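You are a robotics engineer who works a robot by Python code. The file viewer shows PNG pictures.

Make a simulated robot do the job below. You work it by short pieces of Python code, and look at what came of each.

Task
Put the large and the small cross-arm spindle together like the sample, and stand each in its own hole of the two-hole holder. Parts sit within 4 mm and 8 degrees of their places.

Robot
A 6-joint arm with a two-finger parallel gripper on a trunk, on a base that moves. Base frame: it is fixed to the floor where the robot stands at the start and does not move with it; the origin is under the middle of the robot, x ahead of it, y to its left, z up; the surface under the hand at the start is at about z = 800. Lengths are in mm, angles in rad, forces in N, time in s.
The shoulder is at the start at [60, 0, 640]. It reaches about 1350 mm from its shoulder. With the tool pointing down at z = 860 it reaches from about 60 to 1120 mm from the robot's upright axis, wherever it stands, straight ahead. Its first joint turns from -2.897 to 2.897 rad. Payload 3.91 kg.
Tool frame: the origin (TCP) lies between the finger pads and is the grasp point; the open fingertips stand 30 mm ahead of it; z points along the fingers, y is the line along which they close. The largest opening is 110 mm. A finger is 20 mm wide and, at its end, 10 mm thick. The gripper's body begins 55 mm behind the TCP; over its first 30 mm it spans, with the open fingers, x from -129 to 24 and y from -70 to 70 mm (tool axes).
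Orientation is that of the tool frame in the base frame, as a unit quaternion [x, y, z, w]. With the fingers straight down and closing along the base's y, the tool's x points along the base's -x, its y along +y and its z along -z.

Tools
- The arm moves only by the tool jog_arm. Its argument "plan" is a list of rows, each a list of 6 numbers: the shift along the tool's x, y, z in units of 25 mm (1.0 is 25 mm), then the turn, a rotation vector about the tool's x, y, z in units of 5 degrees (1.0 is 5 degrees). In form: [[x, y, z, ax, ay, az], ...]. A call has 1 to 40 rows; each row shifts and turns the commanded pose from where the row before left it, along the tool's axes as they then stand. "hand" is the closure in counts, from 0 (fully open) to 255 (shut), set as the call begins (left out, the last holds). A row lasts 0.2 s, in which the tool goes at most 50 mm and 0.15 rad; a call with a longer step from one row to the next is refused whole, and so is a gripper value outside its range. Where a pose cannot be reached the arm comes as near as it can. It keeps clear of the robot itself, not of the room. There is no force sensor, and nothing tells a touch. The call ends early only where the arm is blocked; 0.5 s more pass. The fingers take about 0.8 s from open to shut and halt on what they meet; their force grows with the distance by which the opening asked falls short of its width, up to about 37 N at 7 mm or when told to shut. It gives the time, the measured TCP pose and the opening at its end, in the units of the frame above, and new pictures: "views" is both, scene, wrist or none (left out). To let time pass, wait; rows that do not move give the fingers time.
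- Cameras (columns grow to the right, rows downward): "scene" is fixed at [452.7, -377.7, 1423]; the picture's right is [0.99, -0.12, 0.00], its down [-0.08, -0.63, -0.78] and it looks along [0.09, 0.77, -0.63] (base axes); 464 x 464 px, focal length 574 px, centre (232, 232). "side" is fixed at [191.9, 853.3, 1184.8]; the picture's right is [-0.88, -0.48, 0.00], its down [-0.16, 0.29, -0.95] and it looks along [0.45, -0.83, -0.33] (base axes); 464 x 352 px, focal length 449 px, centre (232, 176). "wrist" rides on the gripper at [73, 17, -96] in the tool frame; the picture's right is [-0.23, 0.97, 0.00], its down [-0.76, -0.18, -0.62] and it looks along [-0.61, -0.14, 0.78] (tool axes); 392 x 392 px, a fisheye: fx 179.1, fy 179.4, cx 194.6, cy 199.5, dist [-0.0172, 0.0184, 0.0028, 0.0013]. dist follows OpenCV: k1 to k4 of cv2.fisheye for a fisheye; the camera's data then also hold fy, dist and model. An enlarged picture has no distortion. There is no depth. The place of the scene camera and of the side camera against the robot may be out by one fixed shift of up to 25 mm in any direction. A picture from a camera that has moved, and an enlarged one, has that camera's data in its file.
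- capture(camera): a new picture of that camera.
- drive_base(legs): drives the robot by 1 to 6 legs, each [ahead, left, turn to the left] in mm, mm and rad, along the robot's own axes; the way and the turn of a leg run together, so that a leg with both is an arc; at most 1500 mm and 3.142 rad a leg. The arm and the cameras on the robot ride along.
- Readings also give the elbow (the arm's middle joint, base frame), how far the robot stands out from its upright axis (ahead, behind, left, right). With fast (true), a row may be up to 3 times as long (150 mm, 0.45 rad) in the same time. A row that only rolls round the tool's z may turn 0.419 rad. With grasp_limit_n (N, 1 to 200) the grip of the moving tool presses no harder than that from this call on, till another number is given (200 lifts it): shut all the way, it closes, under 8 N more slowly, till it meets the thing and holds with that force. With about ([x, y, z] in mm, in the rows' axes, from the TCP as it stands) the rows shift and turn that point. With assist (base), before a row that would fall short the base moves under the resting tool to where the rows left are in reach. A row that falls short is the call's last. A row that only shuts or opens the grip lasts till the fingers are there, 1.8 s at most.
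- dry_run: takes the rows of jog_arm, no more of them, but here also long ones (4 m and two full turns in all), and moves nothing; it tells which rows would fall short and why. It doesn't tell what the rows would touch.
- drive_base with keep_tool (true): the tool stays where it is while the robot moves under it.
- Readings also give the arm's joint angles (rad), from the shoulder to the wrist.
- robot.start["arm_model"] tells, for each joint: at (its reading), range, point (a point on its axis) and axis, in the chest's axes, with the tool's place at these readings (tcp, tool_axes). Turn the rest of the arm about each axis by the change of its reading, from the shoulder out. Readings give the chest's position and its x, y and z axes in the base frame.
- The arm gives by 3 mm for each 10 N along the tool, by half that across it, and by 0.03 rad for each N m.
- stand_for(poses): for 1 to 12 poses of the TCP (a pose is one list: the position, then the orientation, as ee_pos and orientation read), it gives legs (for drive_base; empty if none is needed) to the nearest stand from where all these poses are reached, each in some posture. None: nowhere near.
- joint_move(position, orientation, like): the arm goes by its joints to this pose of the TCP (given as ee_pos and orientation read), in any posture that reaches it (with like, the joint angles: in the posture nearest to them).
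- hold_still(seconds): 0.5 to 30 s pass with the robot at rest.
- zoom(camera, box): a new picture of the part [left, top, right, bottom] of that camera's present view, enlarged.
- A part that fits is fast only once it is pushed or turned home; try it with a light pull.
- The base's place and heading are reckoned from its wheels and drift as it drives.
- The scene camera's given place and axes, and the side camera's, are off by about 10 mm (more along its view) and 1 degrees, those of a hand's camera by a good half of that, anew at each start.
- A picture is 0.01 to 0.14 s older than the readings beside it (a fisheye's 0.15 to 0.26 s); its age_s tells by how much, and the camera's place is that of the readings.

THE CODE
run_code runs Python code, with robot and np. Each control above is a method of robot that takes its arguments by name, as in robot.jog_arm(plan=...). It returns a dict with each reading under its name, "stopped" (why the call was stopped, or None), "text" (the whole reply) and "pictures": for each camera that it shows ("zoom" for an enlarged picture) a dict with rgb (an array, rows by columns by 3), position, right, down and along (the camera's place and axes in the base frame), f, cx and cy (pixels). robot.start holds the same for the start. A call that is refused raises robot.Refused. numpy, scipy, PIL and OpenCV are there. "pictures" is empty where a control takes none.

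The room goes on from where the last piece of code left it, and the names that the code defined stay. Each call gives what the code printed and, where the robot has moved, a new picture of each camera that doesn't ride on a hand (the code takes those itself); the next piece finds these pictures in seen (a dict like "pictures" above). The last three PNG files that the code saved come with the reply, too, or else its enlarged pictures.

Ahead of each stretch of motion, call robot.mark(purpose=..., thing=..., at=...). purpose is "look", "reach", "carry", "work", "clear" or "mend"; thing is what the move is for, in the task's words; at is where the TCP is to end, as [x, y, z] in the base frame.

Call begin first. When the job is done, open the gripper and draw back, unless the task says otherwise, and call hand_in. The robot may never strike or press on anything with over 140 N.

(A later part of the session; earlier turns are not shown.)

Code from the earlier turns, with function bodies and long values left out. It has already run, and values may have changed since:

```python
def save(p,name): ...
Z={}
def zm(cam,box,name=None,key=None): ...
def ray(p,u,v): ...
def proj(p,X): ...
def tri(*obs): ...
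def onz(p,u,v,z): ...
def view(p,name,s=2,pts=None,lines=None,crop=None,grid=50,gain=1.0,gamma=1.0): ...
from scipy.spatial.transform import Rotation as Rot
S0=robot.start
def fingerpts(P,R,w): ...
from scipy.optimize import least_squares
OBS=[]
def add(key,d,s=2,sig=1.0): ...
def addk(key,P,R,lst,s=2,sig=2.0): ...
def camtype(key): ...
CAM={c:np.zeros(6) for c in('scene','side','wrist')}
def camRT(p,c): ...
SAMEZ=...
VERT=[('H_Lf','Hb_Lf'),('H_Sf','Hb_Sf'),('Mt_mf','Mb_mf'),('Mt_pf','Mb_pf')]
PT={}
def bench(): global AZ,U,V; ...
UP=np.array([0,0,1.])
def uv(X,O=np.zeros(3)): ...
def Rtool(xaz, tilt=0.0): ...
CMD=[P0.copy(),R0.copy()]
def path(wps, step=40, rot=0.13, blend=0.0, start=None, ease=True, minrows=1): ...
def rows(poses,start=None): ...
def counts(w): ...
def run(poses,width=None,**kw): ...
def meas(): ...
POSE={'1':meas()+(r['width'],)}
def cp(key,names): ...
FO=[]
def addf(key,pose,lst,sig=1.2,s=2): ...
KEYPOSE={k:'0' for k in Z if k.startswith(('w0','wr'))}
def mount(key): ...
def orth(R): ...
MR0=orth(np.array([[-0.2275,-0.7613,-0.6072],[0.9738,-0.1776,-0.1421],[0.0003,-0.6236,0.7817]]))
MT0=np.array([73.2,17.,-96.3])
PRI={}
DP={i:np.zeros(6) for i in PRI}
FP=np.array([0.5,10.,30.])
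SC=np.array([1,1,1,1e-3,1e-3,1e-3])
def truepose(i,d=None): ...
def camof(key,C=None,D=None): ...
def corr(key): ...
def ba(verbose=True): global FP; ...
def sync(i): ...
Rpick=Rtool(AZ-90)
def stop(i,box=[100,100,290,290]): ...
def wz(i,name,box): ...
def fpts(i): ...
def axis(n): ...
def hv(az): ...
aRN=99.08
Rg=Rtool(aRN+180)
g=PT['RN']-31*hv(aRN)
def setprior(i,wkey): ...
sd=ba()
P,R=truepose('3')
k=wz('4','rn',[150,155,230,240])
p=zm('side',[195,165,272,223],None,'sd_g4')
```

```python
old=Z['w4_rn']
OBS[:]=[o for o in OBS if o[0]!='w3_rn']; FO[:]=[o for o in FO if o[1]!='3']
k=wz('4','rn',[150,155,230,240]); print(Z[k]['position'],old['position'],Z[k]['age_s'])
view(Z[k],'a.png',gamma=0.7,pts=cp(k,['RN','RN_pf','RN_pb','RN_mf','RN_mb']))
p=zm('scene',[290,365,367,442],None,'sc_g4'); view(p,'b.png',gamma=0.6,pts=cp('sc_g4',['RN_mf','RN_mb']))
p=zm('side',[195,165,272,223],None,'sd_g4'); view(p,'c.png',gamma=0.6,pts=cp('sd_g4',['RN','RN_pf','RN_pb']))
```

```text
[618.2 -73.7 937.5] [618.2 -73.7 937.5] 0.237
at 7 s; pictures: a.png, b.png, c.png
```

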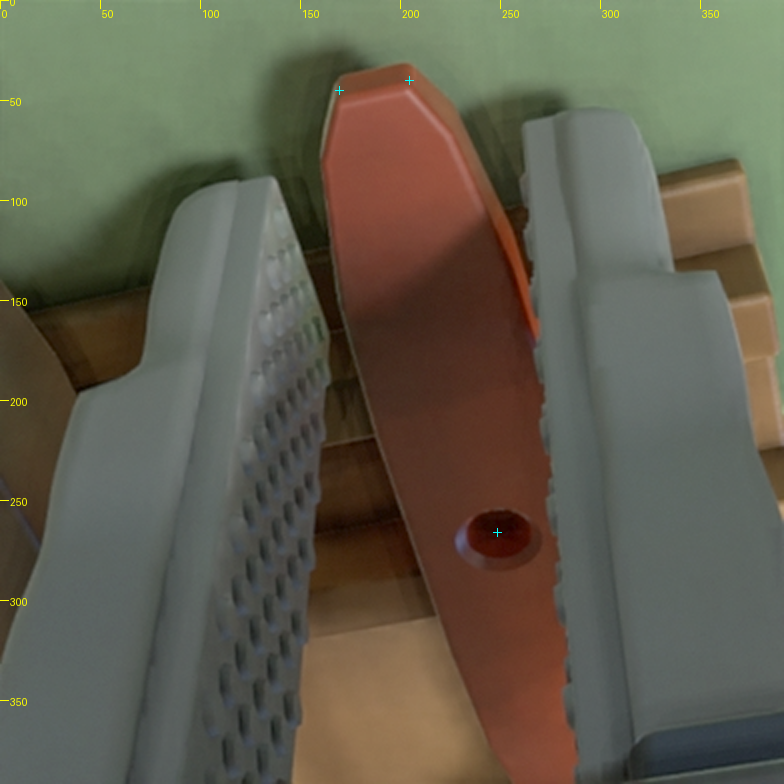

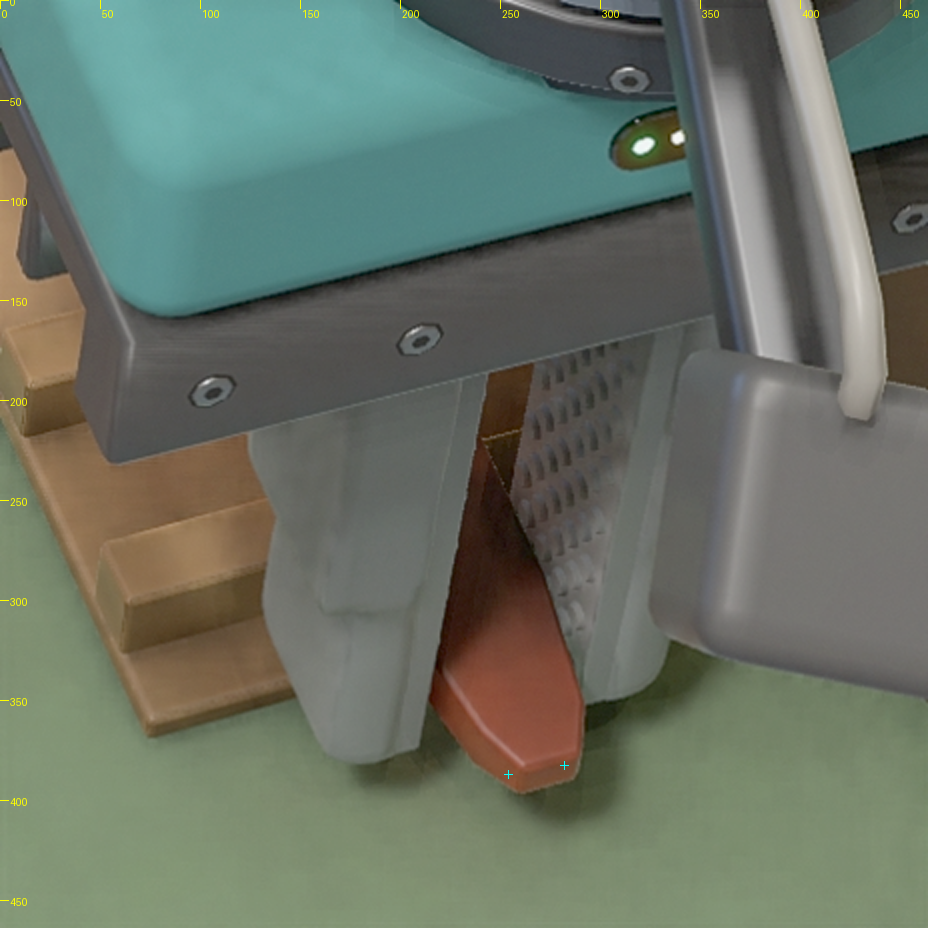

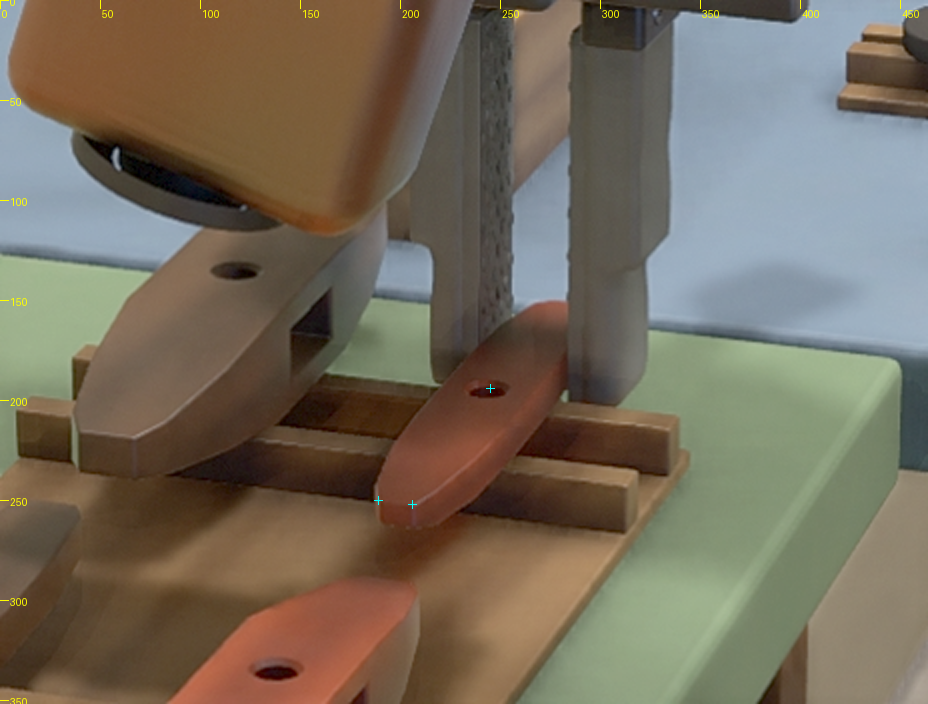

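```python
PSIG={}
import inspect
# pose 2's wrist pictures were early: give them a pose of their own
PRI['2w']=(PRI['2'][0]+UP*3,PRI['2'][1]); POSE['2w']=POSE['2']; DP['2w']=np.zeros(6); PSIG['2w']=np.array([.8,.8,3,.002,.002,.002])
for k in ['w2_rn','w2_bk']: KEYPOSE[k]='2w'
FO[:]=[(o[0],'2w')+o[2:] if o[0]=='w2_rn' else o for o in FO]
del PRI['3']
add('w4_rn',dict(RN=(498,540),RN_mf=(408,90),RN_mb=(340,103),AR_mf=(740,162)),sig=0.9)
add('w2_rn',dict(AR_mf=(636,181)),sig=1.0); add('sc_arms2',dict(AR_mf=(68,789)),sig=0.8); add('w1_row2',dict(AR_mf=(478,228)),sig=1.0)
addf('sc_g4','4',[((1,1),(418,748)),((1,-1),(583,705))],1.0)
addf('sd_g4','4',[((-1,1),(568,403))],1.5)
def ba(verbose=True):
    global FP
    from collections import Counter
    cnt=Counter(o[1] for o in OBS); names=[n for n in cnt if cnt[n]>=2]
    ob=[o for o in OBS if o[1] in names]
    for n in names:
        if n not in PT: PT[n]=tri(*[(corr(k),u,v) for k,m,u,v,s in ob if m==n])[0]
    idx={n:i for i,n in enumerate(names)}; cs=['scene','side','wrist']
    allk=[o[0] for o in ob]+[o[0] for o in FO]
    ps=[p for p in PRI if p in [KEYPOSE.get(k) for k in allk] or p in [o[1] for o in FO]]
    grp=lambda k:(camtype(k) if camtype(k)!='wrist' else KEYPOSE[k])
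    rep={grp(k):k for k in allk}; gs=list(rep); gi=np.array([gs.index(grp(k)) for k in allk])
    I=np.array([[Z[k]['f'],Z[k]['cx'],Z[k]['cy']] for k in allk])
    uvs=np.array([o[2:5] for o in ob]+[o[4:7] for o in FO]); pi=np.array([idx[o[1]] for o in ob])
    fi=np.array([ps.index(o[1]) for o in FO]); fs=np.array([[o[2],o[3],POSE[o[1]][2]] for o in FO])
    n0=18+3+6*len(ps)
    def res(x,split=False):
        C={c:x[6*i:6*i+6]*SC for i,c in enumerate(cs)}; F=x[18:21]; D={p:x[21+6*i:27+6*i]*SC for i,p in enumerate(ps)}
        X=x[n0:].reshape(-1,3)
        RT=[camof(rep[g],C,D) for g in gs]; Rc=np.array([a for a,b in RT])[gi]; Tc=np.array([b for a,b in RT])[gi]
        TP=[truepose(p,D[p]) for p in ps]; Pp=np.array([a for a,b in TP])[fi]; Rp=np.array([b for a,b in TP])[fi]
        T=np.stack([fs[:,0]*F[1],fs[:,1]*(fs[:,2]/2+F[0]),np.full(len(fs),F[2])],1)
        W=np.vstack([X[pi],Pp+np.einsum('nij,nj->ni',Rp,T)])
        Y=np.einsum('nji,nj->ni',Rc,W-Tc)
        r=(I[:,1:]+I[:,:1]*Y[:,:2]/Y[:,2:]-uvs[:,:2])/uvs[:,2:]
        if split: return r
        r3=[C['scene'][:3]/20,C['scene'][3:]/0.017,C['side'][:3]/20,C['side'][3:]/0.017,C['wrist'][:3]/6,C['wrist'][3:]/0.01,(F-[0.5,10,30])/[1,0.6,0.3]]
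        for p in ps: r3.append(D[p]/PSIG.get(p,np.array([.8,.8,.8,.002,.002,.002])))
        for g in SAMEZ:
            z=np.array([X[idx[n],2] for n in g if n in idx]); r3.append((z-z.mean())/0.15)
        for a,b in VERT: r3.append((X[idx[a],:2]-X[idx[b],:2])/0.3)
        return np.concatenate([r.ravel()]+r3)
    x0=np.concatenate([CAM[c]/SC for c in cs]+[FP]+[DP[p]/SC for p in ps]+[PT[n] for n in names])
    s=least_squares(res,x0,loss='soft_l1',f_scale=2.0,max_nfev=20)
    x=s.x
    for i,c in enumerate(cs): CAM[c]=x[6*i:6*i+6]*SC
    FP=x[18:21].copy()
    for i,p in enumerate(ps): DP[p]=x[21+6*i:27+6*i]*SC
    for n in names: PT[n]=x[n0:].reshape(-1,3)[idx[n]].copy()
    r=res(x,True); sd=np.sqrt(np.diag(np.linalg.inv(s.jac.T@s.jac))); bench()
    if verbose:
        print('rms',np.sqrt((r[:len(ob)]**2).mean()),np.sqrt((r[len(ob):]**2).mean()),'FP',FP,'AZ',AZ)
        for i,c in enumerate(cs): print(c,x[6*i:6*i+6],'sd',sd[6*i:6*i+6])
        for i,p in enumerate(ps): print('pose',p,x[21+6*i:27+6*i])
        for o,e,sg in zip(ob+FO,r,uvs[:,2]):
            if np.abs(e).max()>2.0: print('  big',o[:4],e*sg)
    return {n:sd[n0:].reshape(-1,3)[idx[n]] for n in names}
sd=ba()
P,R=truepose('4'); print('pose4',P,P-CMD[0],1e3*Rot.from_matrix(R@CMD[1].T).as_rotvec())
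for n in ['RN','RN_mf','RN_mb','RN_pf','RN_pb']: print(n,PT[n],R.T@(PT[n]-P))
for n in ['RK','RKs_tp','RKs_bp','RKs_tm','RKs_bm','Hb_Lf']: print(n,PT[n])
print(axis('RK'))
```

```text
rms 0.623151342908491 0.791106087550097 FP [ 0.75  9.58 30.01] AZ 10.322308532490858
scene [ -1.67  -2.9  -31.69  12.17   4.15  -6.  ] sd [1.69 1.19 1.4  1.27 2.18 1.43]
side [  7.65  -8.41 -14.35  -2.66   1.41   0.17] sd [1.36 0.98 1.59 1.02 1.5  2.15]
wrist [ 1.75 -4.04 -6.75 -5.62 -2.29  2.01] sd [0.29 0.41 0.43 2.22 1.74 1.4 ]
pose 0 [ 0.2   0.35  0.11 -1.32  0.16  1.3 ]
pose 1 [ 0.12  0.09 -0.24 -0.61 -0.6  -0.98]
pose 2 [-0.23  0.31 -0.14 -0.02 -0.21  0.58]
pose 4 [ 0.19 -0.48  0.28  0.72  0.09 -0.55]
pose 2w [-0.25 -0.27 -0.93 -0.72  1.35  0.67]
  big ('sc_hold', 'H_Sf', 302.0, 356.5) [ 0.3  -1.31]
  big ('w2_bk', 'H_Sf', 148.5, 353.0) [-0.27 -1.76]
  big ('w4_rn', 'AR_mf', 370.0, 81.0) [0.07 2.01]
  big ('sc_arms2', 'AR_mf', 34.0, 394.5) [0.52 2.61]
  big ('w1_f', '1', -1, -1) [0.06 3.15]
  big ('sc_g4', '4', 1, -1) [-3.66  0.59]
pose4 [622.9    1.88 842.14] [ 0.78 -0.6  -0.36] [ 0.96 -1.56 -0.47]
RN [617.29  33.43 821.85] [-32.03   0.61  20.31]
RN_mf [622.48 -17.09 818.82] [18.68  3.44 23.3 ]
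RN_mb [628.4  -16.46 818.79] [18.99 -2.51 23.34]
RN_pf [605.88  84.   819.77] [-83.77   3.93  22.42]
RN_pb [612.28  85.02 819.73] [-83.76  -2.55  22.47]
RK [578.43 178.98 832.78]
RKs_tp [565.25 186.72 828.  ]
RKs_bp [565.12 186.79 818.76]
RKs_tm [568.33 167.71 827.66]
RKs_bm [568.25 167.28 818.61]
Hb_Lf [690.34 325.82 800.6 ]
(np.float64(99.08761588770908), np.float64(103.03848979290183))
at 7 s; pictures: none, as the robot has not moved
```

```python
def settle(poses,n=3): return list(poses)+[poses[-1]]*n
sync('4'); zpick=CMD[0][2]
aS=axis('RK')[0]-90
Rins=Rtool(aS+180-0.85)
def tcp_for(holepos,R,inhand): return holepos-R@inhand
INH=np.array([-31.8,0.3,20.3])
hole_final=PT['RK'].copy(); hole_final[2]=PT['RN'][2]+5.4
Pfin=tcp_for(hole_final,Rins,INH); Ppre=Pfin-hv(aS)*(12+12+51.3)
print(Pfin,Ppre)
robot.mark(purpose='carry',thing='thin arm of the small spindle',at=[float(x) for x in Ppre])
up0=CMD[0]+UP*36; up1=Ppre.copy(); up1[2]=up0[2]
ps=path([(up0,CMD[1]),(up1-hv(aS)*6,Rins),(Ppre,Rins)],step=35,blend=16)
for P,R in ps: print(uv(P),uv(P+R@np.array([-83,0,28])))
print(robot.dry_run(plan=rows(ps))['text'])
```

```text
[547.   174.13 847.55] [472.65 162.23 847.55]
[ 613.16 -109.77  853.52] [615.05 -26.77 825.58]
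[ 611.42 -107.19  875.6 ] [615.13 -24.26 847.66]
[601.41 -92.4  878.14] [615.58 -10.6  850.2 ]
[591.4  -77.61 878.14] [615.8    1.74 850.2 ]
[581.39 -62.82 878.14] [615.63  12.81 850.21]
[571.38 -48.03 878.14] [614.91  22.66 850.2 ]
[561.36 -33.24 878.14] [613.49  31.38 850.2 ]
[551.35 -18.45 878.14] [611.23  39.06 850.2 ]
[541.34  -3.66 878.14] [608.01  45.81 850.19]
[531.33  11.13 878.14] [603.72  51.77 850.18]
[521.32  25.92 878.14] [598.26  57.08 850.18]
[511.31  40.71 878.14] [591.57  61.89 850.17]
[501.3   55.5  878.14] [583.59  66.36 850.15]
[491.39  70.29 877.64] [574.39  70.65 849.64]
[491.88  74.96 858.72] [574.82  71.94 830.72]
[494.07  74.92 847.55] [577.01  71.9  819.55]
every row is in reach
at 7 s; pictures: scene, side
```

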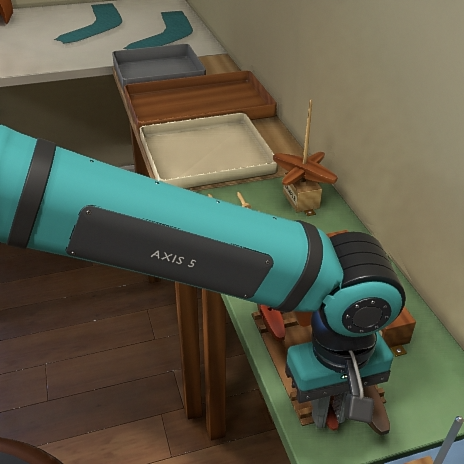

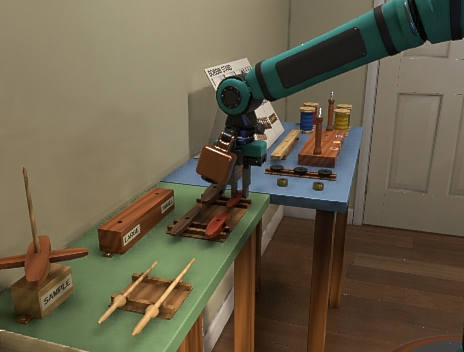

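```python
r=run(settle(ps))
stop('5')
k=wz('5','rn',[120,150,260,250]); view(Z[k],'a.png',gamma=0.7,pts=cp(k,['RK','RK_pf','RK_pb','RK_mf','RK_mb','RKs_tp','RKs_bp','RKs_tm','RKs_bm']))
q=corr('sc_hold'); c=proj(corr('sc_hold')|dict(f=574.1,cx=232,cy=232),CMD[0]+CMD[1]@np.array([-45,0,22])); print(c)
def zat(cam,X,half,key):
    k0={'scene':'sc_hold','side':'sd_hold'}[cam]; b=S0['pictures'][cam]
    c=proj(corr(k0)|dict(f=b['f'],cx=b['cx'],cy=b['cy']),X); H,W=b['rgb'].shape[:2]; hy=half*H/W
    c=np.clip(c,[half,hy],[W-half,H-hy])
    zm(cam,[int(c[0]-half),int(c[1]-hy),int(c[0]+half),int(c[1]+hy)],None,key); return key
X=CMD[0]+CMD[1]@np.array([-45,0,22])
k=zat('scene',X,52,'sc_g5'); view(Z[k],'b.png',gamma=0.6,pts=proj(corr(k),fpts('5')))
k=zat('side',X,52,'sd_g5'); view(Z[k],'c.png',gamma=0.6,pts=proj(corr(k),fpts('5')))
```

```text
rows 19 stopped None t 11.4 P [473.1 162.7 847. ] dP [ 0.45  0.47 -0.55] dR mrad [-5.84 -2.42 -5.72] w 16.2 q [-0.38, -0.211, 0.0, 2.192, -0.003, 1.157, 0.244]
ee [473.1 162.7 847. ] cam [471.87 163.29 846.52] cmd [472.65 162.23 847.55] e [4.63 2.31 2.31]
[229.54 320.71]
at 11 s; pictures: scene, side, a.png, b.png, c.png
```

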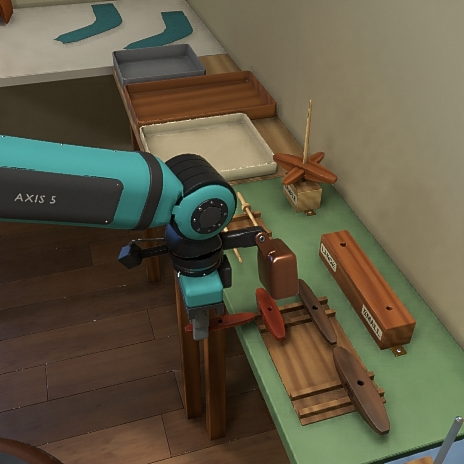

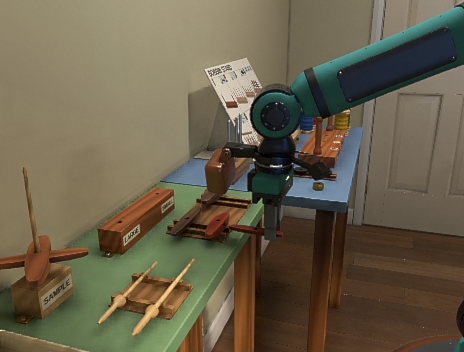

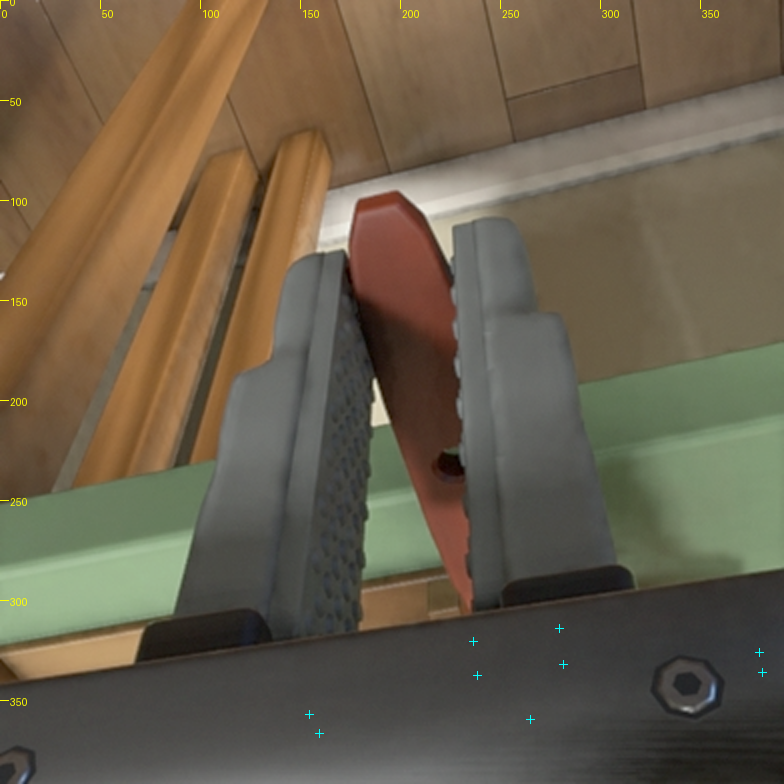

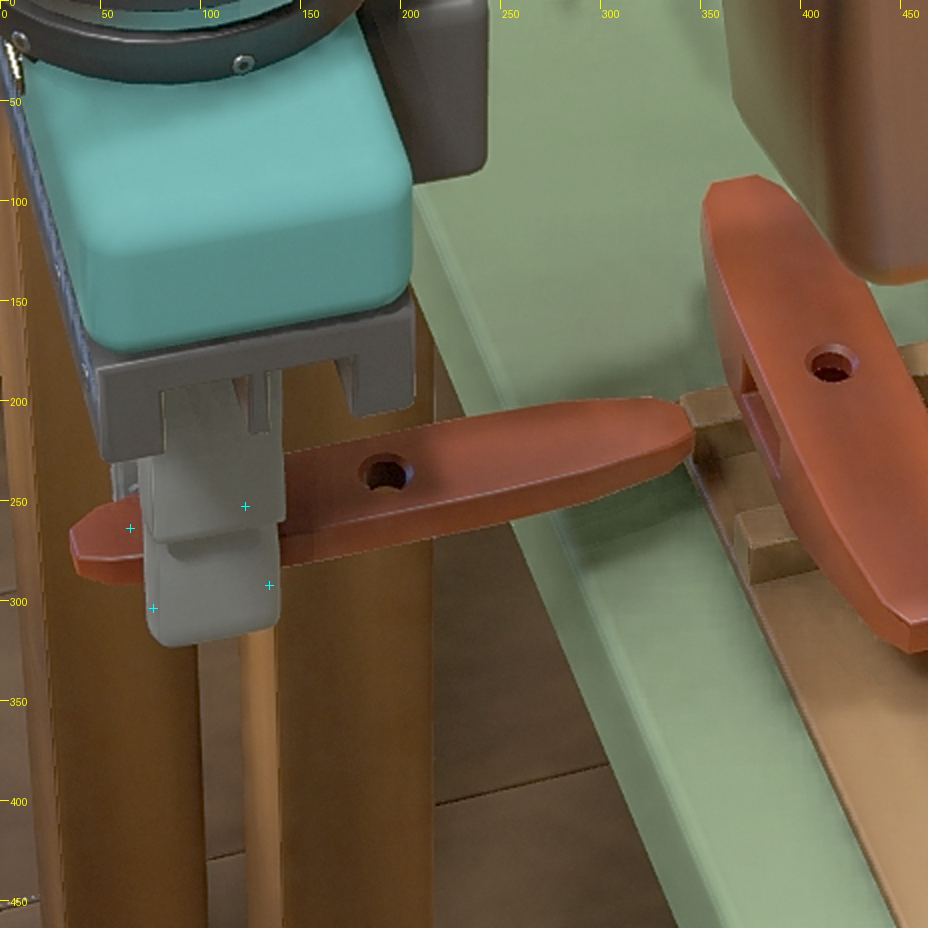

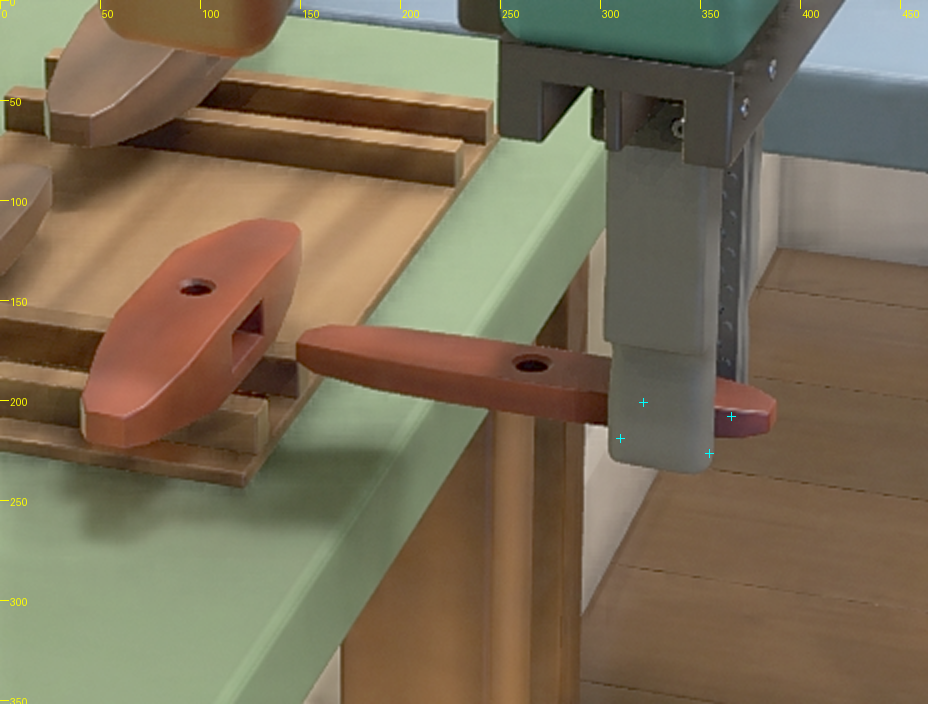

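```python
X=CMD[0]+CMD[1]@np.array([-58,0,22])
k=zat('scene',X,39,'sc_g5b'); view(Z[k],'a.png',gamma=0.6,s=2)
k=zat('side',X,39,'sd_g5b'); view(Z[k],'b.png',gamma=0.6,s=2)
k=wz('5','rn2',[160,160,230,235]); view(Z[k],'c.png',gamma=0.6)
h=tri((corr('sc_g5'),385.5/2,472/2),(corr('sd_g5'),531.5/2,363/2)); print(h, CMD[1].T@(h[0]-CMD[0]))
```

```text
(array([503.49, 168.18, 827.35]), [0.0, 0.0]) [-31.38   1.47  20.19]
at 11 s; pictures: a.png, b.png, c.png
```

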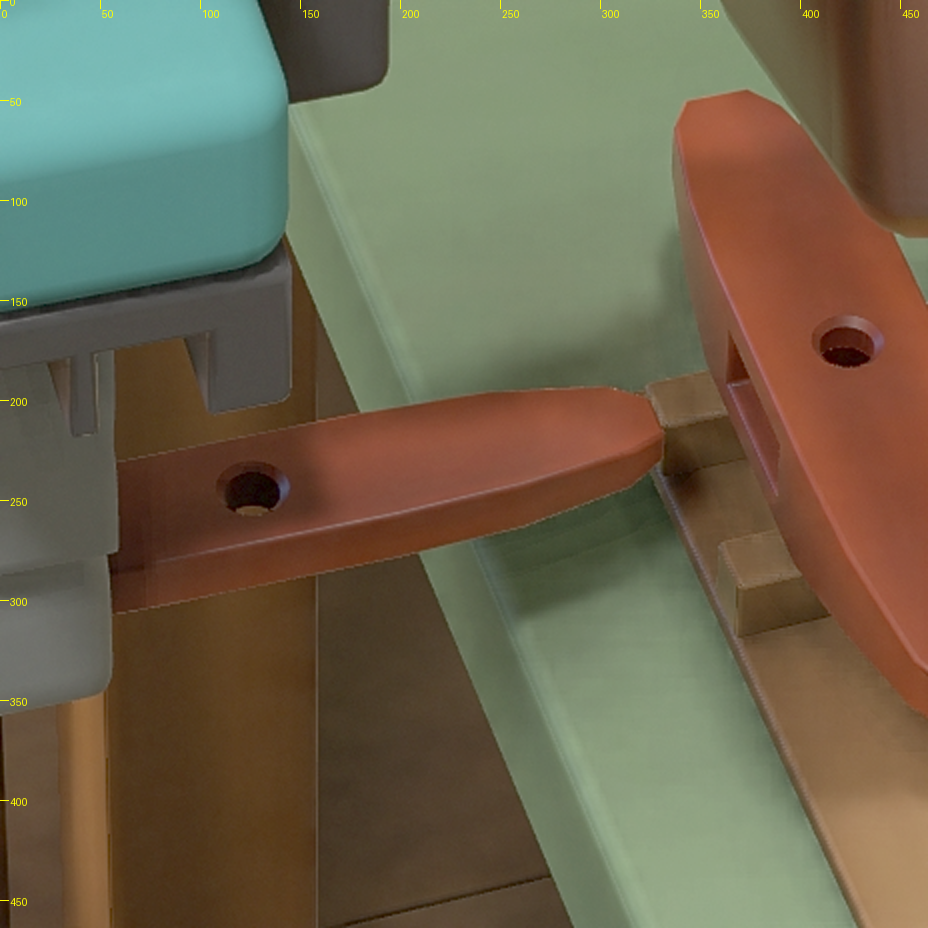

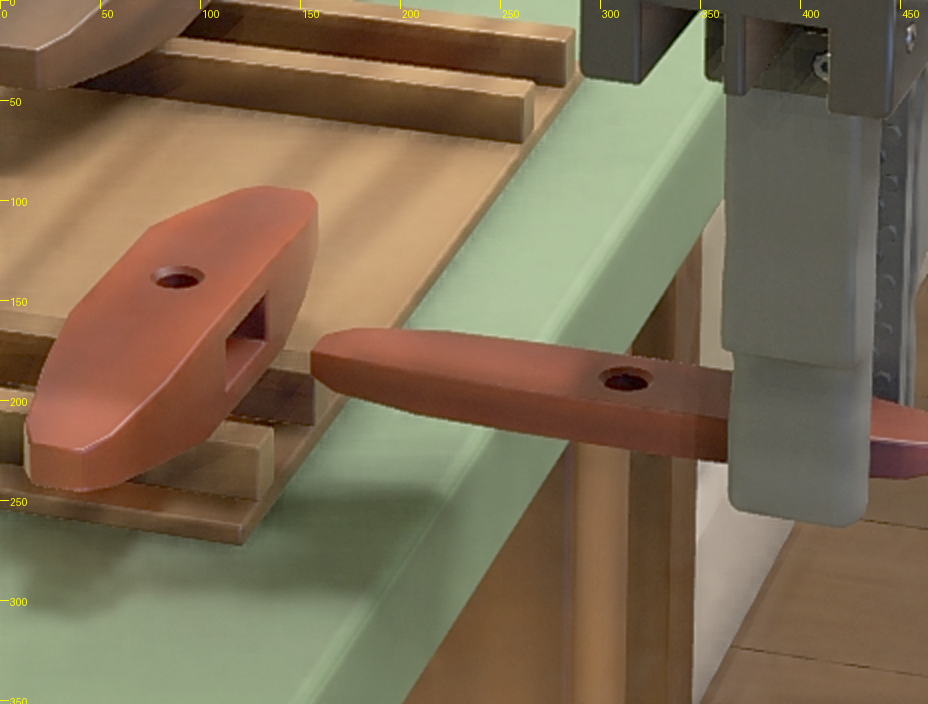

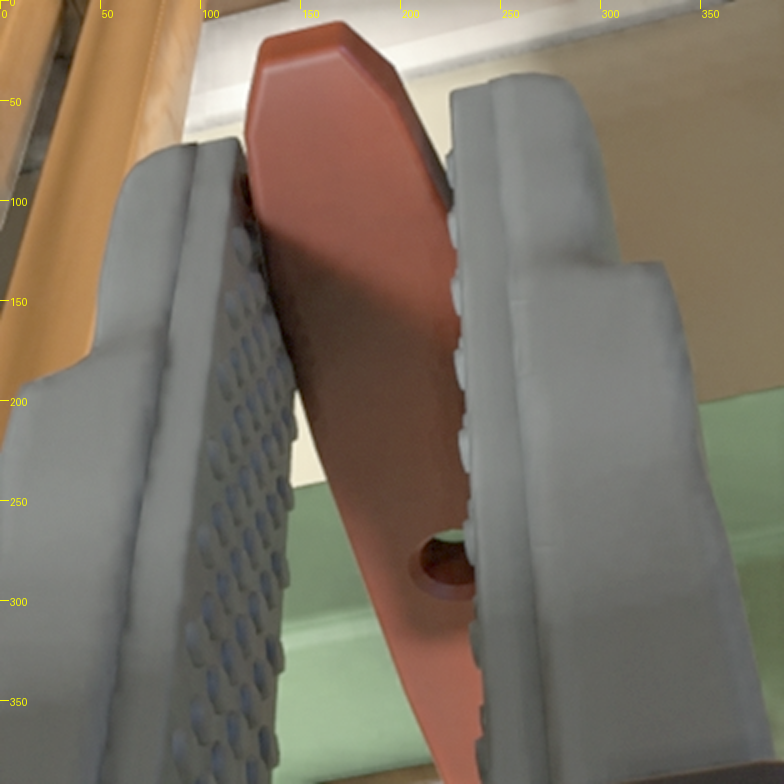

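```python
def fitrigid(obs,P,R,prior=(5,5,5,.05,.05,.05),verbose=True):
    Q={k:corr(k) for k,_,_ in obs}
    def res(x):
        Rn=Rot.from_rotvec(x[3:]*1e-3).as_matrix()@R
        return np.concatenate([proj(Q[k],P+x[:3]+Rn@np.array(m,float))-np.array(t)/2 for k,m,t in obs]+[x*SC/np.array(prior)])
    s=least_squares(res,np.zeros(6),loss='soft_l1'); x=s.x
    if verbose: print('res',s.fun[:-6].round(1),'sd',0.7*np.sqrt(np.diag(np.linalg.inv(s.jac.T@s.jac))))
    return P+x[:3],Rot.from_rotvec(x[3:]*1e-3).as_matrix()@R
def frame(az): h=hv(az); return np.stack([h,np.cross(UP,h),UP],1)
def ypr(R): return np.degrees([np.arctan2(R[1,0],R[0,0]),np.arcsin(R[2,0]),np.arcsin(R[2,1])])
L,hw,ht=51.3,3.2,1.9
obs=[('sc_g5b',(0,0,4.05),(253,488)),('sc_g5b',(L,hw,ht),(646,397)),('sc_g5b',(L,-hw,ht),(664,432)),('sc_g5b',(L,-hw,-ht),(663,459)),
('sd_g5b',(0,0,4.05),(626,379)),('sd_g5b',(L,hw,ht),(310,352)),('sd_g5b',(L,hw,-ht),(311,374)),('sd_g5b',(L,-hw,ht),(319,338)),
('sc_g5',(-L,hw,ht),(70,533)),('sc_g5',(-L,-hw,ht),(76,556)),('sc_g5',(-L,-hw,-ht),(79,576)),
('sd_g5',(-L,hw,ht),(769,413)),('sd_g5',(-L,hw,-ht),(769,431)),('sd_g5',(-L,-hw,ht),(776,402))]
Pa,Ra=fitrigid(obs,h[0]-UP*4.05,frame(aS),prior=(5,5,5,.01,.05,.05))
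print(Pa,ypr(Ra),'slot az',aS)
slotc=PT['RK']-UP*9.5
print('slot centre z',np.mean([PT[n][2] for n in['RKs_tp','RKs_bp','RKs_tm','RKs_bm']]),slotc)
Fs=frame(aS)
print('hole in slot frame',Fs.T@(Pa-slotc),'tip',Fs.T@(Pa+Ra[:,0]*L-slotc))
print('slot corners',[Fs.T@(PT[n]-slotc) for n in['RKs_tp','RKs_bp','RKs_tm','RKs_bm']])
print('RK now',tri((corr('sc_g5b'),847/2,341/2),(corr('sd_g5b'),177/2,277/2)),PT['RK'])
obw=[('w5_rn2',(-L,hw,ht),(345,52)),('w5_rn2',(-L,-hw,ht),(262,68)),('w5_rn2',(-L,hw,-ht),(342,21)),('w5_rn2',(-L,-hw,-ht),(262,38)),('w5_rn2',(0,0,4.05),(453,564))]
Pw,Rw=fitrigid(obw,Pa,Ra,prior=(1,1,.5,.01,.01,.05)); print(Pw,ypr(Rw)); P,R=truepose('5'); print(R.T@(Pw-P),R.T@Rw)
```

```text
res [-0.3 -0.5 -0.3  0.4 -1.3  1.3 -1.4 -1.6 -0.2 -0.4  0.8  0.4  0.3  0.2  2.9 -0.7  1.2 -1.   2.5  2.   1.5 -0.  -1.   0.6 -1.3 -0.  -1.  -0.5] sd [0.09 0.12 0.1  6.88 2.4  2.69]
[503.5  168.08 823.33] [ 9.25 -0.11  0.02] slot az 9.087615887709077
slot centre z 823.258119541171 [578.43 178.98 823.28]
hole in slot frame [-75.71   1.07   0.05] tip [-24.41   1.21  -0.04]
slot corners [array([-11.8 ,   9.73,   4.72]), array([-11.91,   9.82,  -4.52]), array([-11.75,  -9.53,   4.38]), array([-11.9 ,  -9.95,  -4.67])]
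RK now (array([578.55, 179.1 , 832.76]), [0.1, 0.1]) [578.43 178.98 832.78]
res [-0.5 -2.4 -1.  -1.1  1.4  0.9  0.4  1.6  0.2  0.1] sd [0.28 0.13 0.29 7.08 7.43 3.12]
[504.   166.9  823.35] [ 8.57 -0.58 -0.04]
[-31.71  -0.07  23.9 ] [[-1.    0.01 -0.01]
 [ 0.01  1.   -0.  ]
 [ 0.01 -0.   -1.  ]]
at 11 s; pictures: none, as the robot has not moved
```

```python
R=Rot.from_rotvec(UP*np.radians(-0.15)).as_matrix()@CMD[1]
Pa0=CMD[0]+Fs@np.array([0,-1.0,0])
Pfin=Pa0+Fs[:,0]*75.7
robot.mark(purpose='work',thing='thin arm of the small spindle',at=[float(x) for x in Pfin])
r=run(settle(path([(Pa0+Fs[:,0]*8,R),(Pa0+Fs[:,0]*58,R)],step=9),2))
stop('6')
X=PT['RK']-UP*8
k=zat('scene',X,45,'sc_g6'); view(Z[k],'a.png',gamma=0.6,pts=cp(k,['RK','RK_pf','RK_pb','RK_mf','RK_mb']))
k=zat('side',X,45,'sd_g6'); view(Z[k],'b.png',gamma=0.6,pts=cp(k,['RK','RK_pf','RK_pb','RK_mf','RK_mb']))
k=wz('6','rn',[130,160,270,260]); view(Z[k],'c.png',gamma=0.6,pts=cp(k,['RK','RK_pf','RK_pb','RK_mf','RK_mb']))
```

```text
rows 11 stopped None t 13.6 P [529.9 171.4 846.7] dP [-0.18  0.99 -0.85] dR mrad [-5.84 -2.42 -3.1 ] w 16.2 q [-0.351, -0.113, 0.0, 2.105, -0.003, 1.148, 0.215]
ee [529.9 171.4 846.7] cam [529.68 170.28 847.06] cmd [530.08 170.41 847.55] e [ 2.29  1.96 -0.21]
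at 14 s; pictures: scene, side, a.png, b.png, c.png
```

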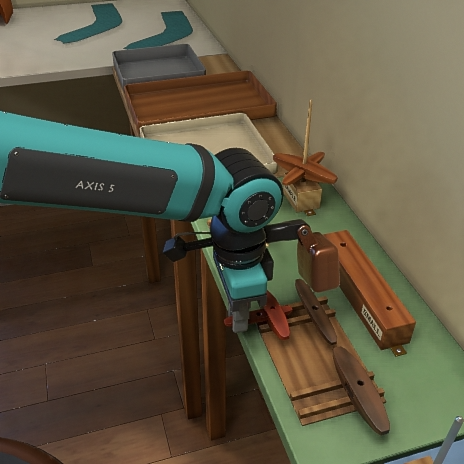

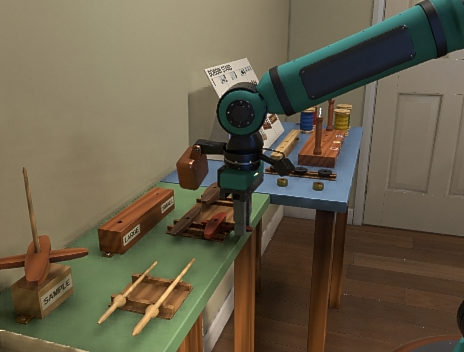

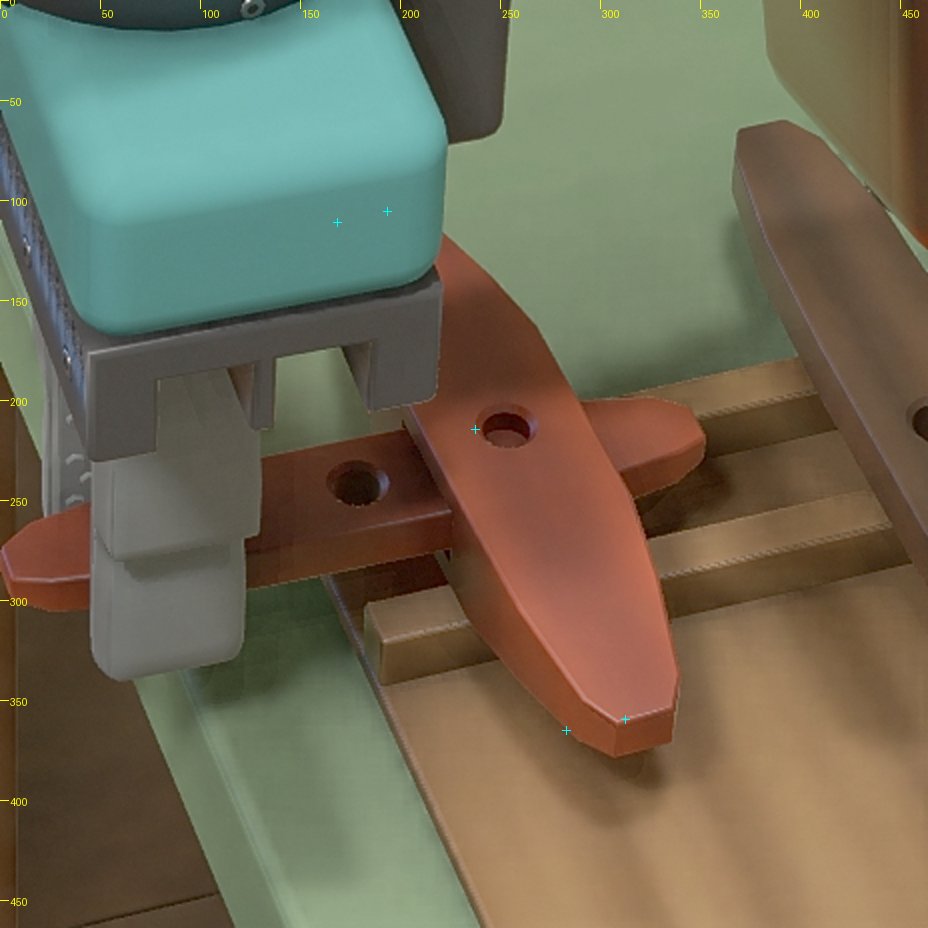

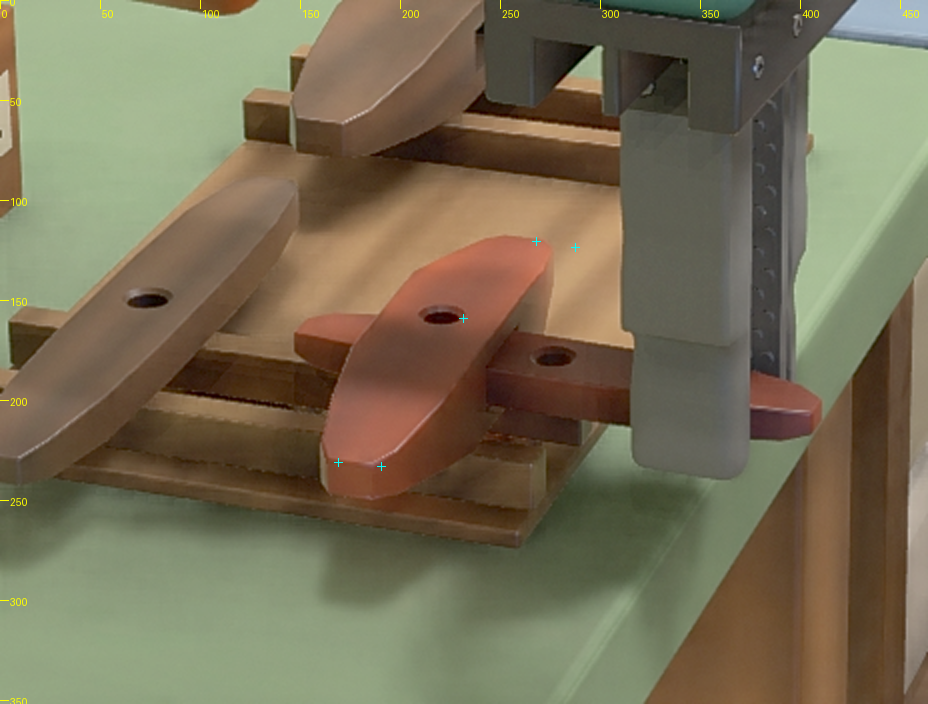

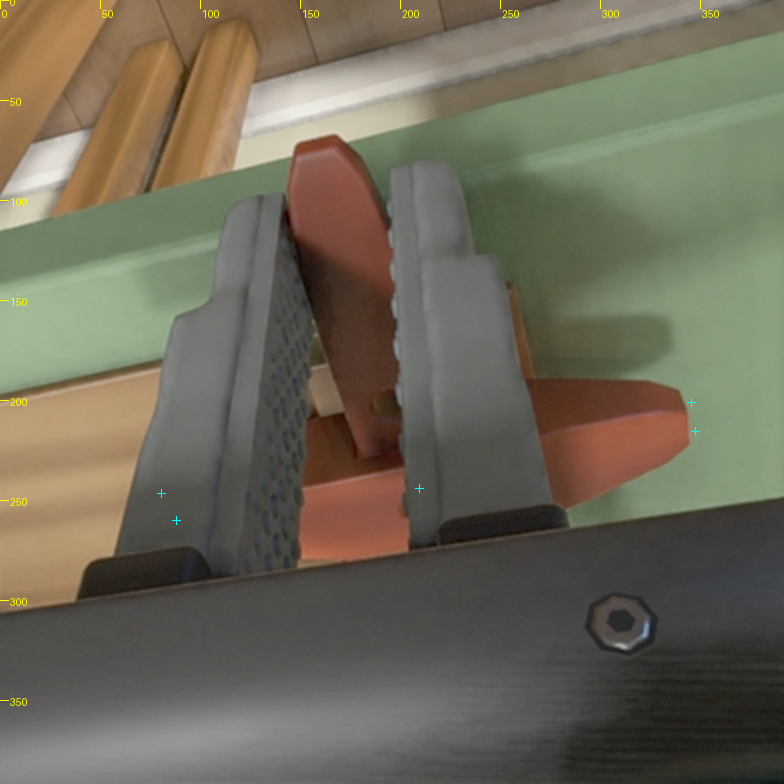

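```python
obs=[('sc_g6',(0,0,4.05),(357,483)),('sc_g6',(L,hw,ht),(689,405)),('sc_g6',(L,-hw,ht),(705,436)),('sc_g6',(L,-hw,-ht),(703,460)),('sc_g6',(-L,hw,ht),(1,548)),('sc_g6',(-L,-hw,ht),(11,577)),
('sd_g6',(0,0,4.05),(554,356)),('sd_g6',(L,hw,ht),(295,338)),('sd_g6',(L,hw,-ht),(296,357)),('sd_g6',(-L,hw,ht),(812,411)),('sd_g6',(-L,hw,-ht),(812,432)),('sd_g6',(-L,-hw,ht),(821,399))]
Pa,Ra=fitrigid(obs,Pa+Fs[:,0]*58,frame(aS),prior=(5,5,5,.01,.05,.05))
print('thin',Fs.T@(Pa-slotc),ypr(Ra))
# thick arm model in slot frame, from its first pose
MK={n:Fs.T@(PT[n]-slotc) for n in ['RK','RK_pf','RK_pb','RK_mf','RK_mb']}; print(MK)
obs=[('sc_g6',MK['RK'],(507,426)),('sc_g6',MK['RK_mf'],(618,722)),('sc_g6',MK['RK_mb'],(674,707)),('sd_g6',MK['RK'],(441,316)),('sd_g6',MK['RK_pf'],(372,464)),('sd_g6',MK['RK_pb'],(327,460))]
Pk,Rk=fitrigid(obs,slotc,Fs,prior=(10,5,5,.1,.1,.1))
print('thick',Fs.T@(Pk-slotc),ypr(Rk), 'thin in thick',Rk.T@(Pa-Pk))
X=PT['RK']-UP*8-U*5
k=zat('scene',X,25,'sc_g6b'); view(Z[k],'a.png',gamma=0.5)
k=zat('side',X,25,'sd_g6b'); view(Z[k],'b.png',gamma=0.5)
k=wz('6','rn2',[175,195,235,255]); view(Z[k],'c.png',gamma=0.5)
```

```text
res [-0.4 -0.4 -1.7  1.9 -1.9  1.8 -1.9 -0.9  0.8 -0.6  1.9  1.2 -0.2  0.2  0.1 -0.7 -0.2 -1.1 -0.8  0.8 -0.9 -0.4 -0.3 -0.5] sd [0.11 0.14 0.13 7.04 3.11 3.42]
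thin [-17.86  -0.38   0.16] [ 9.11 -0.32 -0.04]
{'RK': array([0. , 0. , 9.5]), 'RK_pf': array([-3.99, 51.4 ,  3.52]), 'RK_pb': array([ 4.19, 52.02,  3.2 ]), 'RK_mf': array([ -4.1 , -51.18,   3.24]), 'RK_mb': array([  4.3 , -51.48,   3.19])}
res [-0.2 -0.7 -0.2  0.   0.5  0.6  0.2 -0.4 -0.3  0.1  0.1  0.3] sd [ 0.17  0.32  0.16  7.39 23.49  3.55]
thick [ 4.8  -0.07 -0.09] [11.98  1.31  0.13] thin in thick [-22.64   0.83   0.77]
at 14 s; pictures: a.png, b.png, c.png
```

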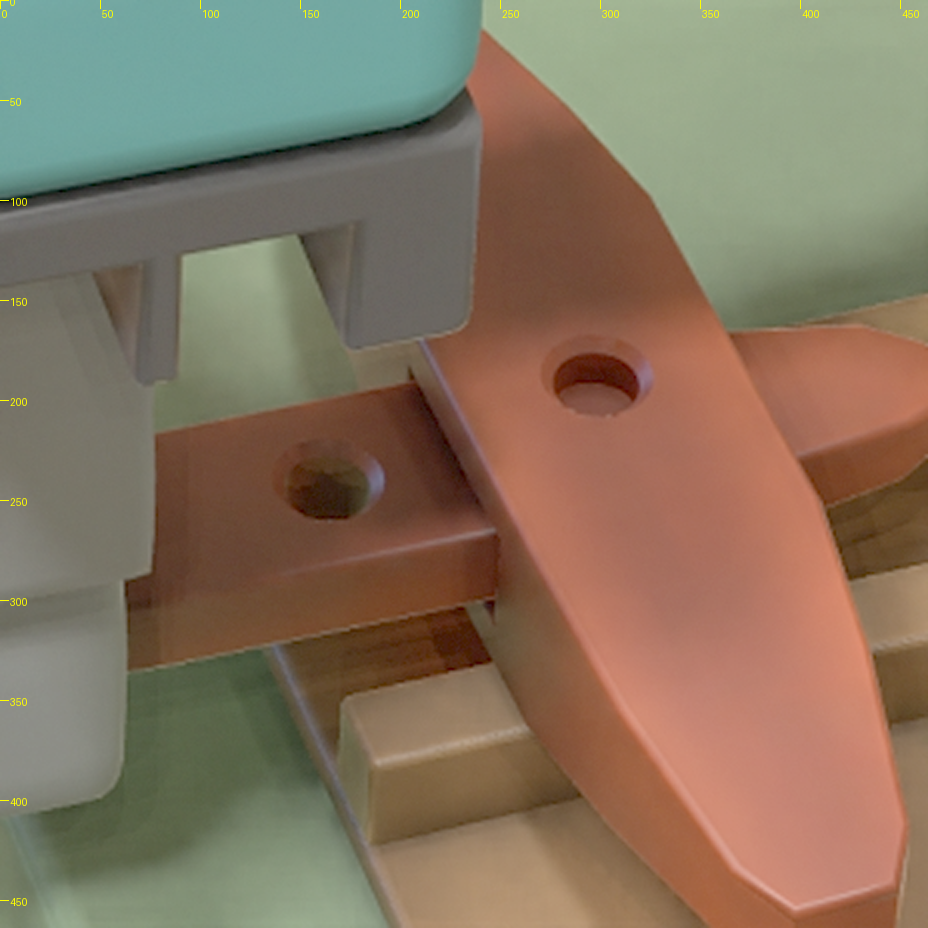

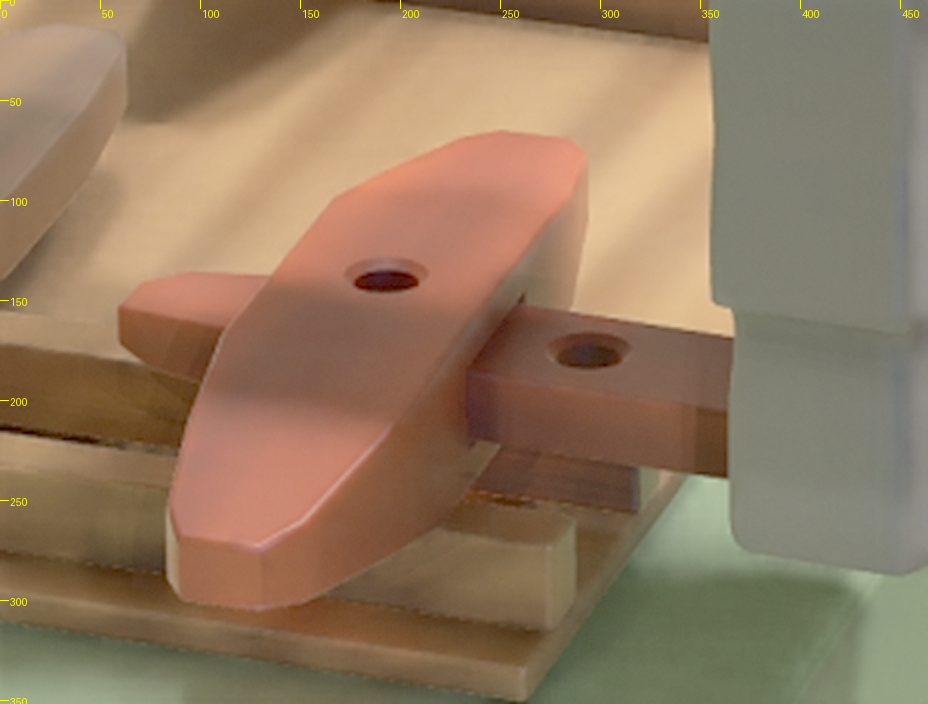

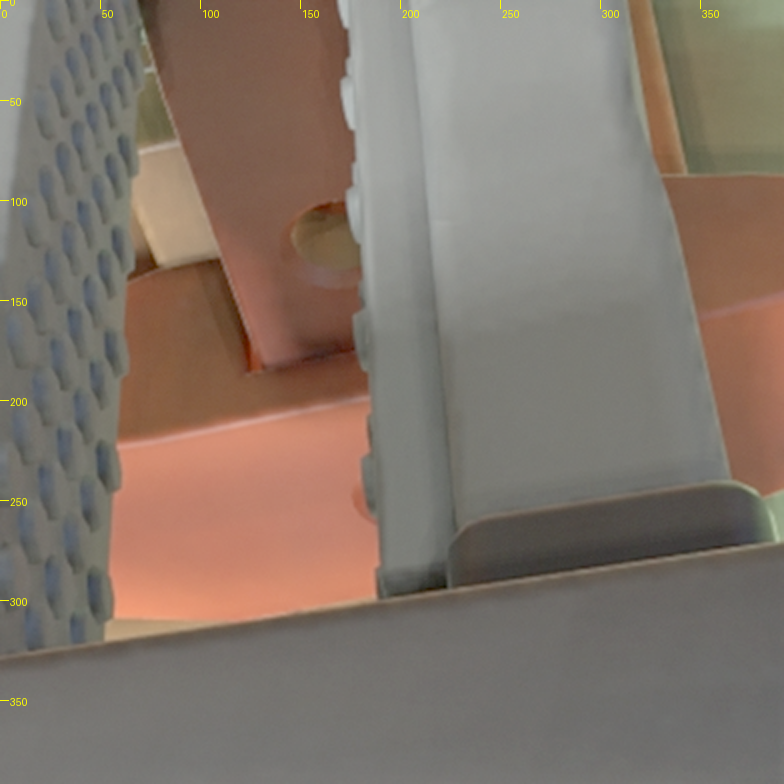

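```python
def moved(P,R,about,yaw_deg,shift):
    Q=Rot.from_rotvec(UP*np.radians(yaw_deg)).as_matrix(); return about+Q@(P-about)+shift,Q@R
d=hv(aS+2.2); n=np.cross(UP,d)
Pn,Rn=moved(CMD[0],CMD[1],Pk,2.2,n*0.35-UP*0.25)
r=run(settle([(Pn+d*1.0,Rn),(Pn+d*4,Rn),(Pn+d*8,Rn),(Pn+d*12,Rn)],3))
stop('7')
X=PT['RK']-UP*8+U*8
k=zat('scene',X,45,'sc_g7'); view(Z[k],'a.png',gamma=0.6,pts=proj(corr(k),[Pk+Rk@m for m in MK.values()]))
k=zat('side',X,45,'sd_g7'); view(Z[k],'b.png',gamma=0.6,pts=proj(corr(k),[Pk+Rk@m for m in MK.values()]))
k=wz('7','rn2',[175,185,235,245]); view(Z[k],'c.png',gamma=0.5)
```

```text
rows 7 stopped None t 15.1 P [540.7 171.5 846.8] dP [-1.47  0.43 -0.5 ] dR mrad [-3.81 -2.35 -3.3 ] w 16.2 q [-0.346, -0.094, 0.0, 2.084, -0.005, 1.148, 0.169]
ee [540.7 171.5 846.8] cam [542.39 171.67 847.16] cmd [542.17 171.07 847.3 ] e [0.67 2.99 1.04]
at 15 s; pictures: scene, side, a.png, b.png, c.png
```

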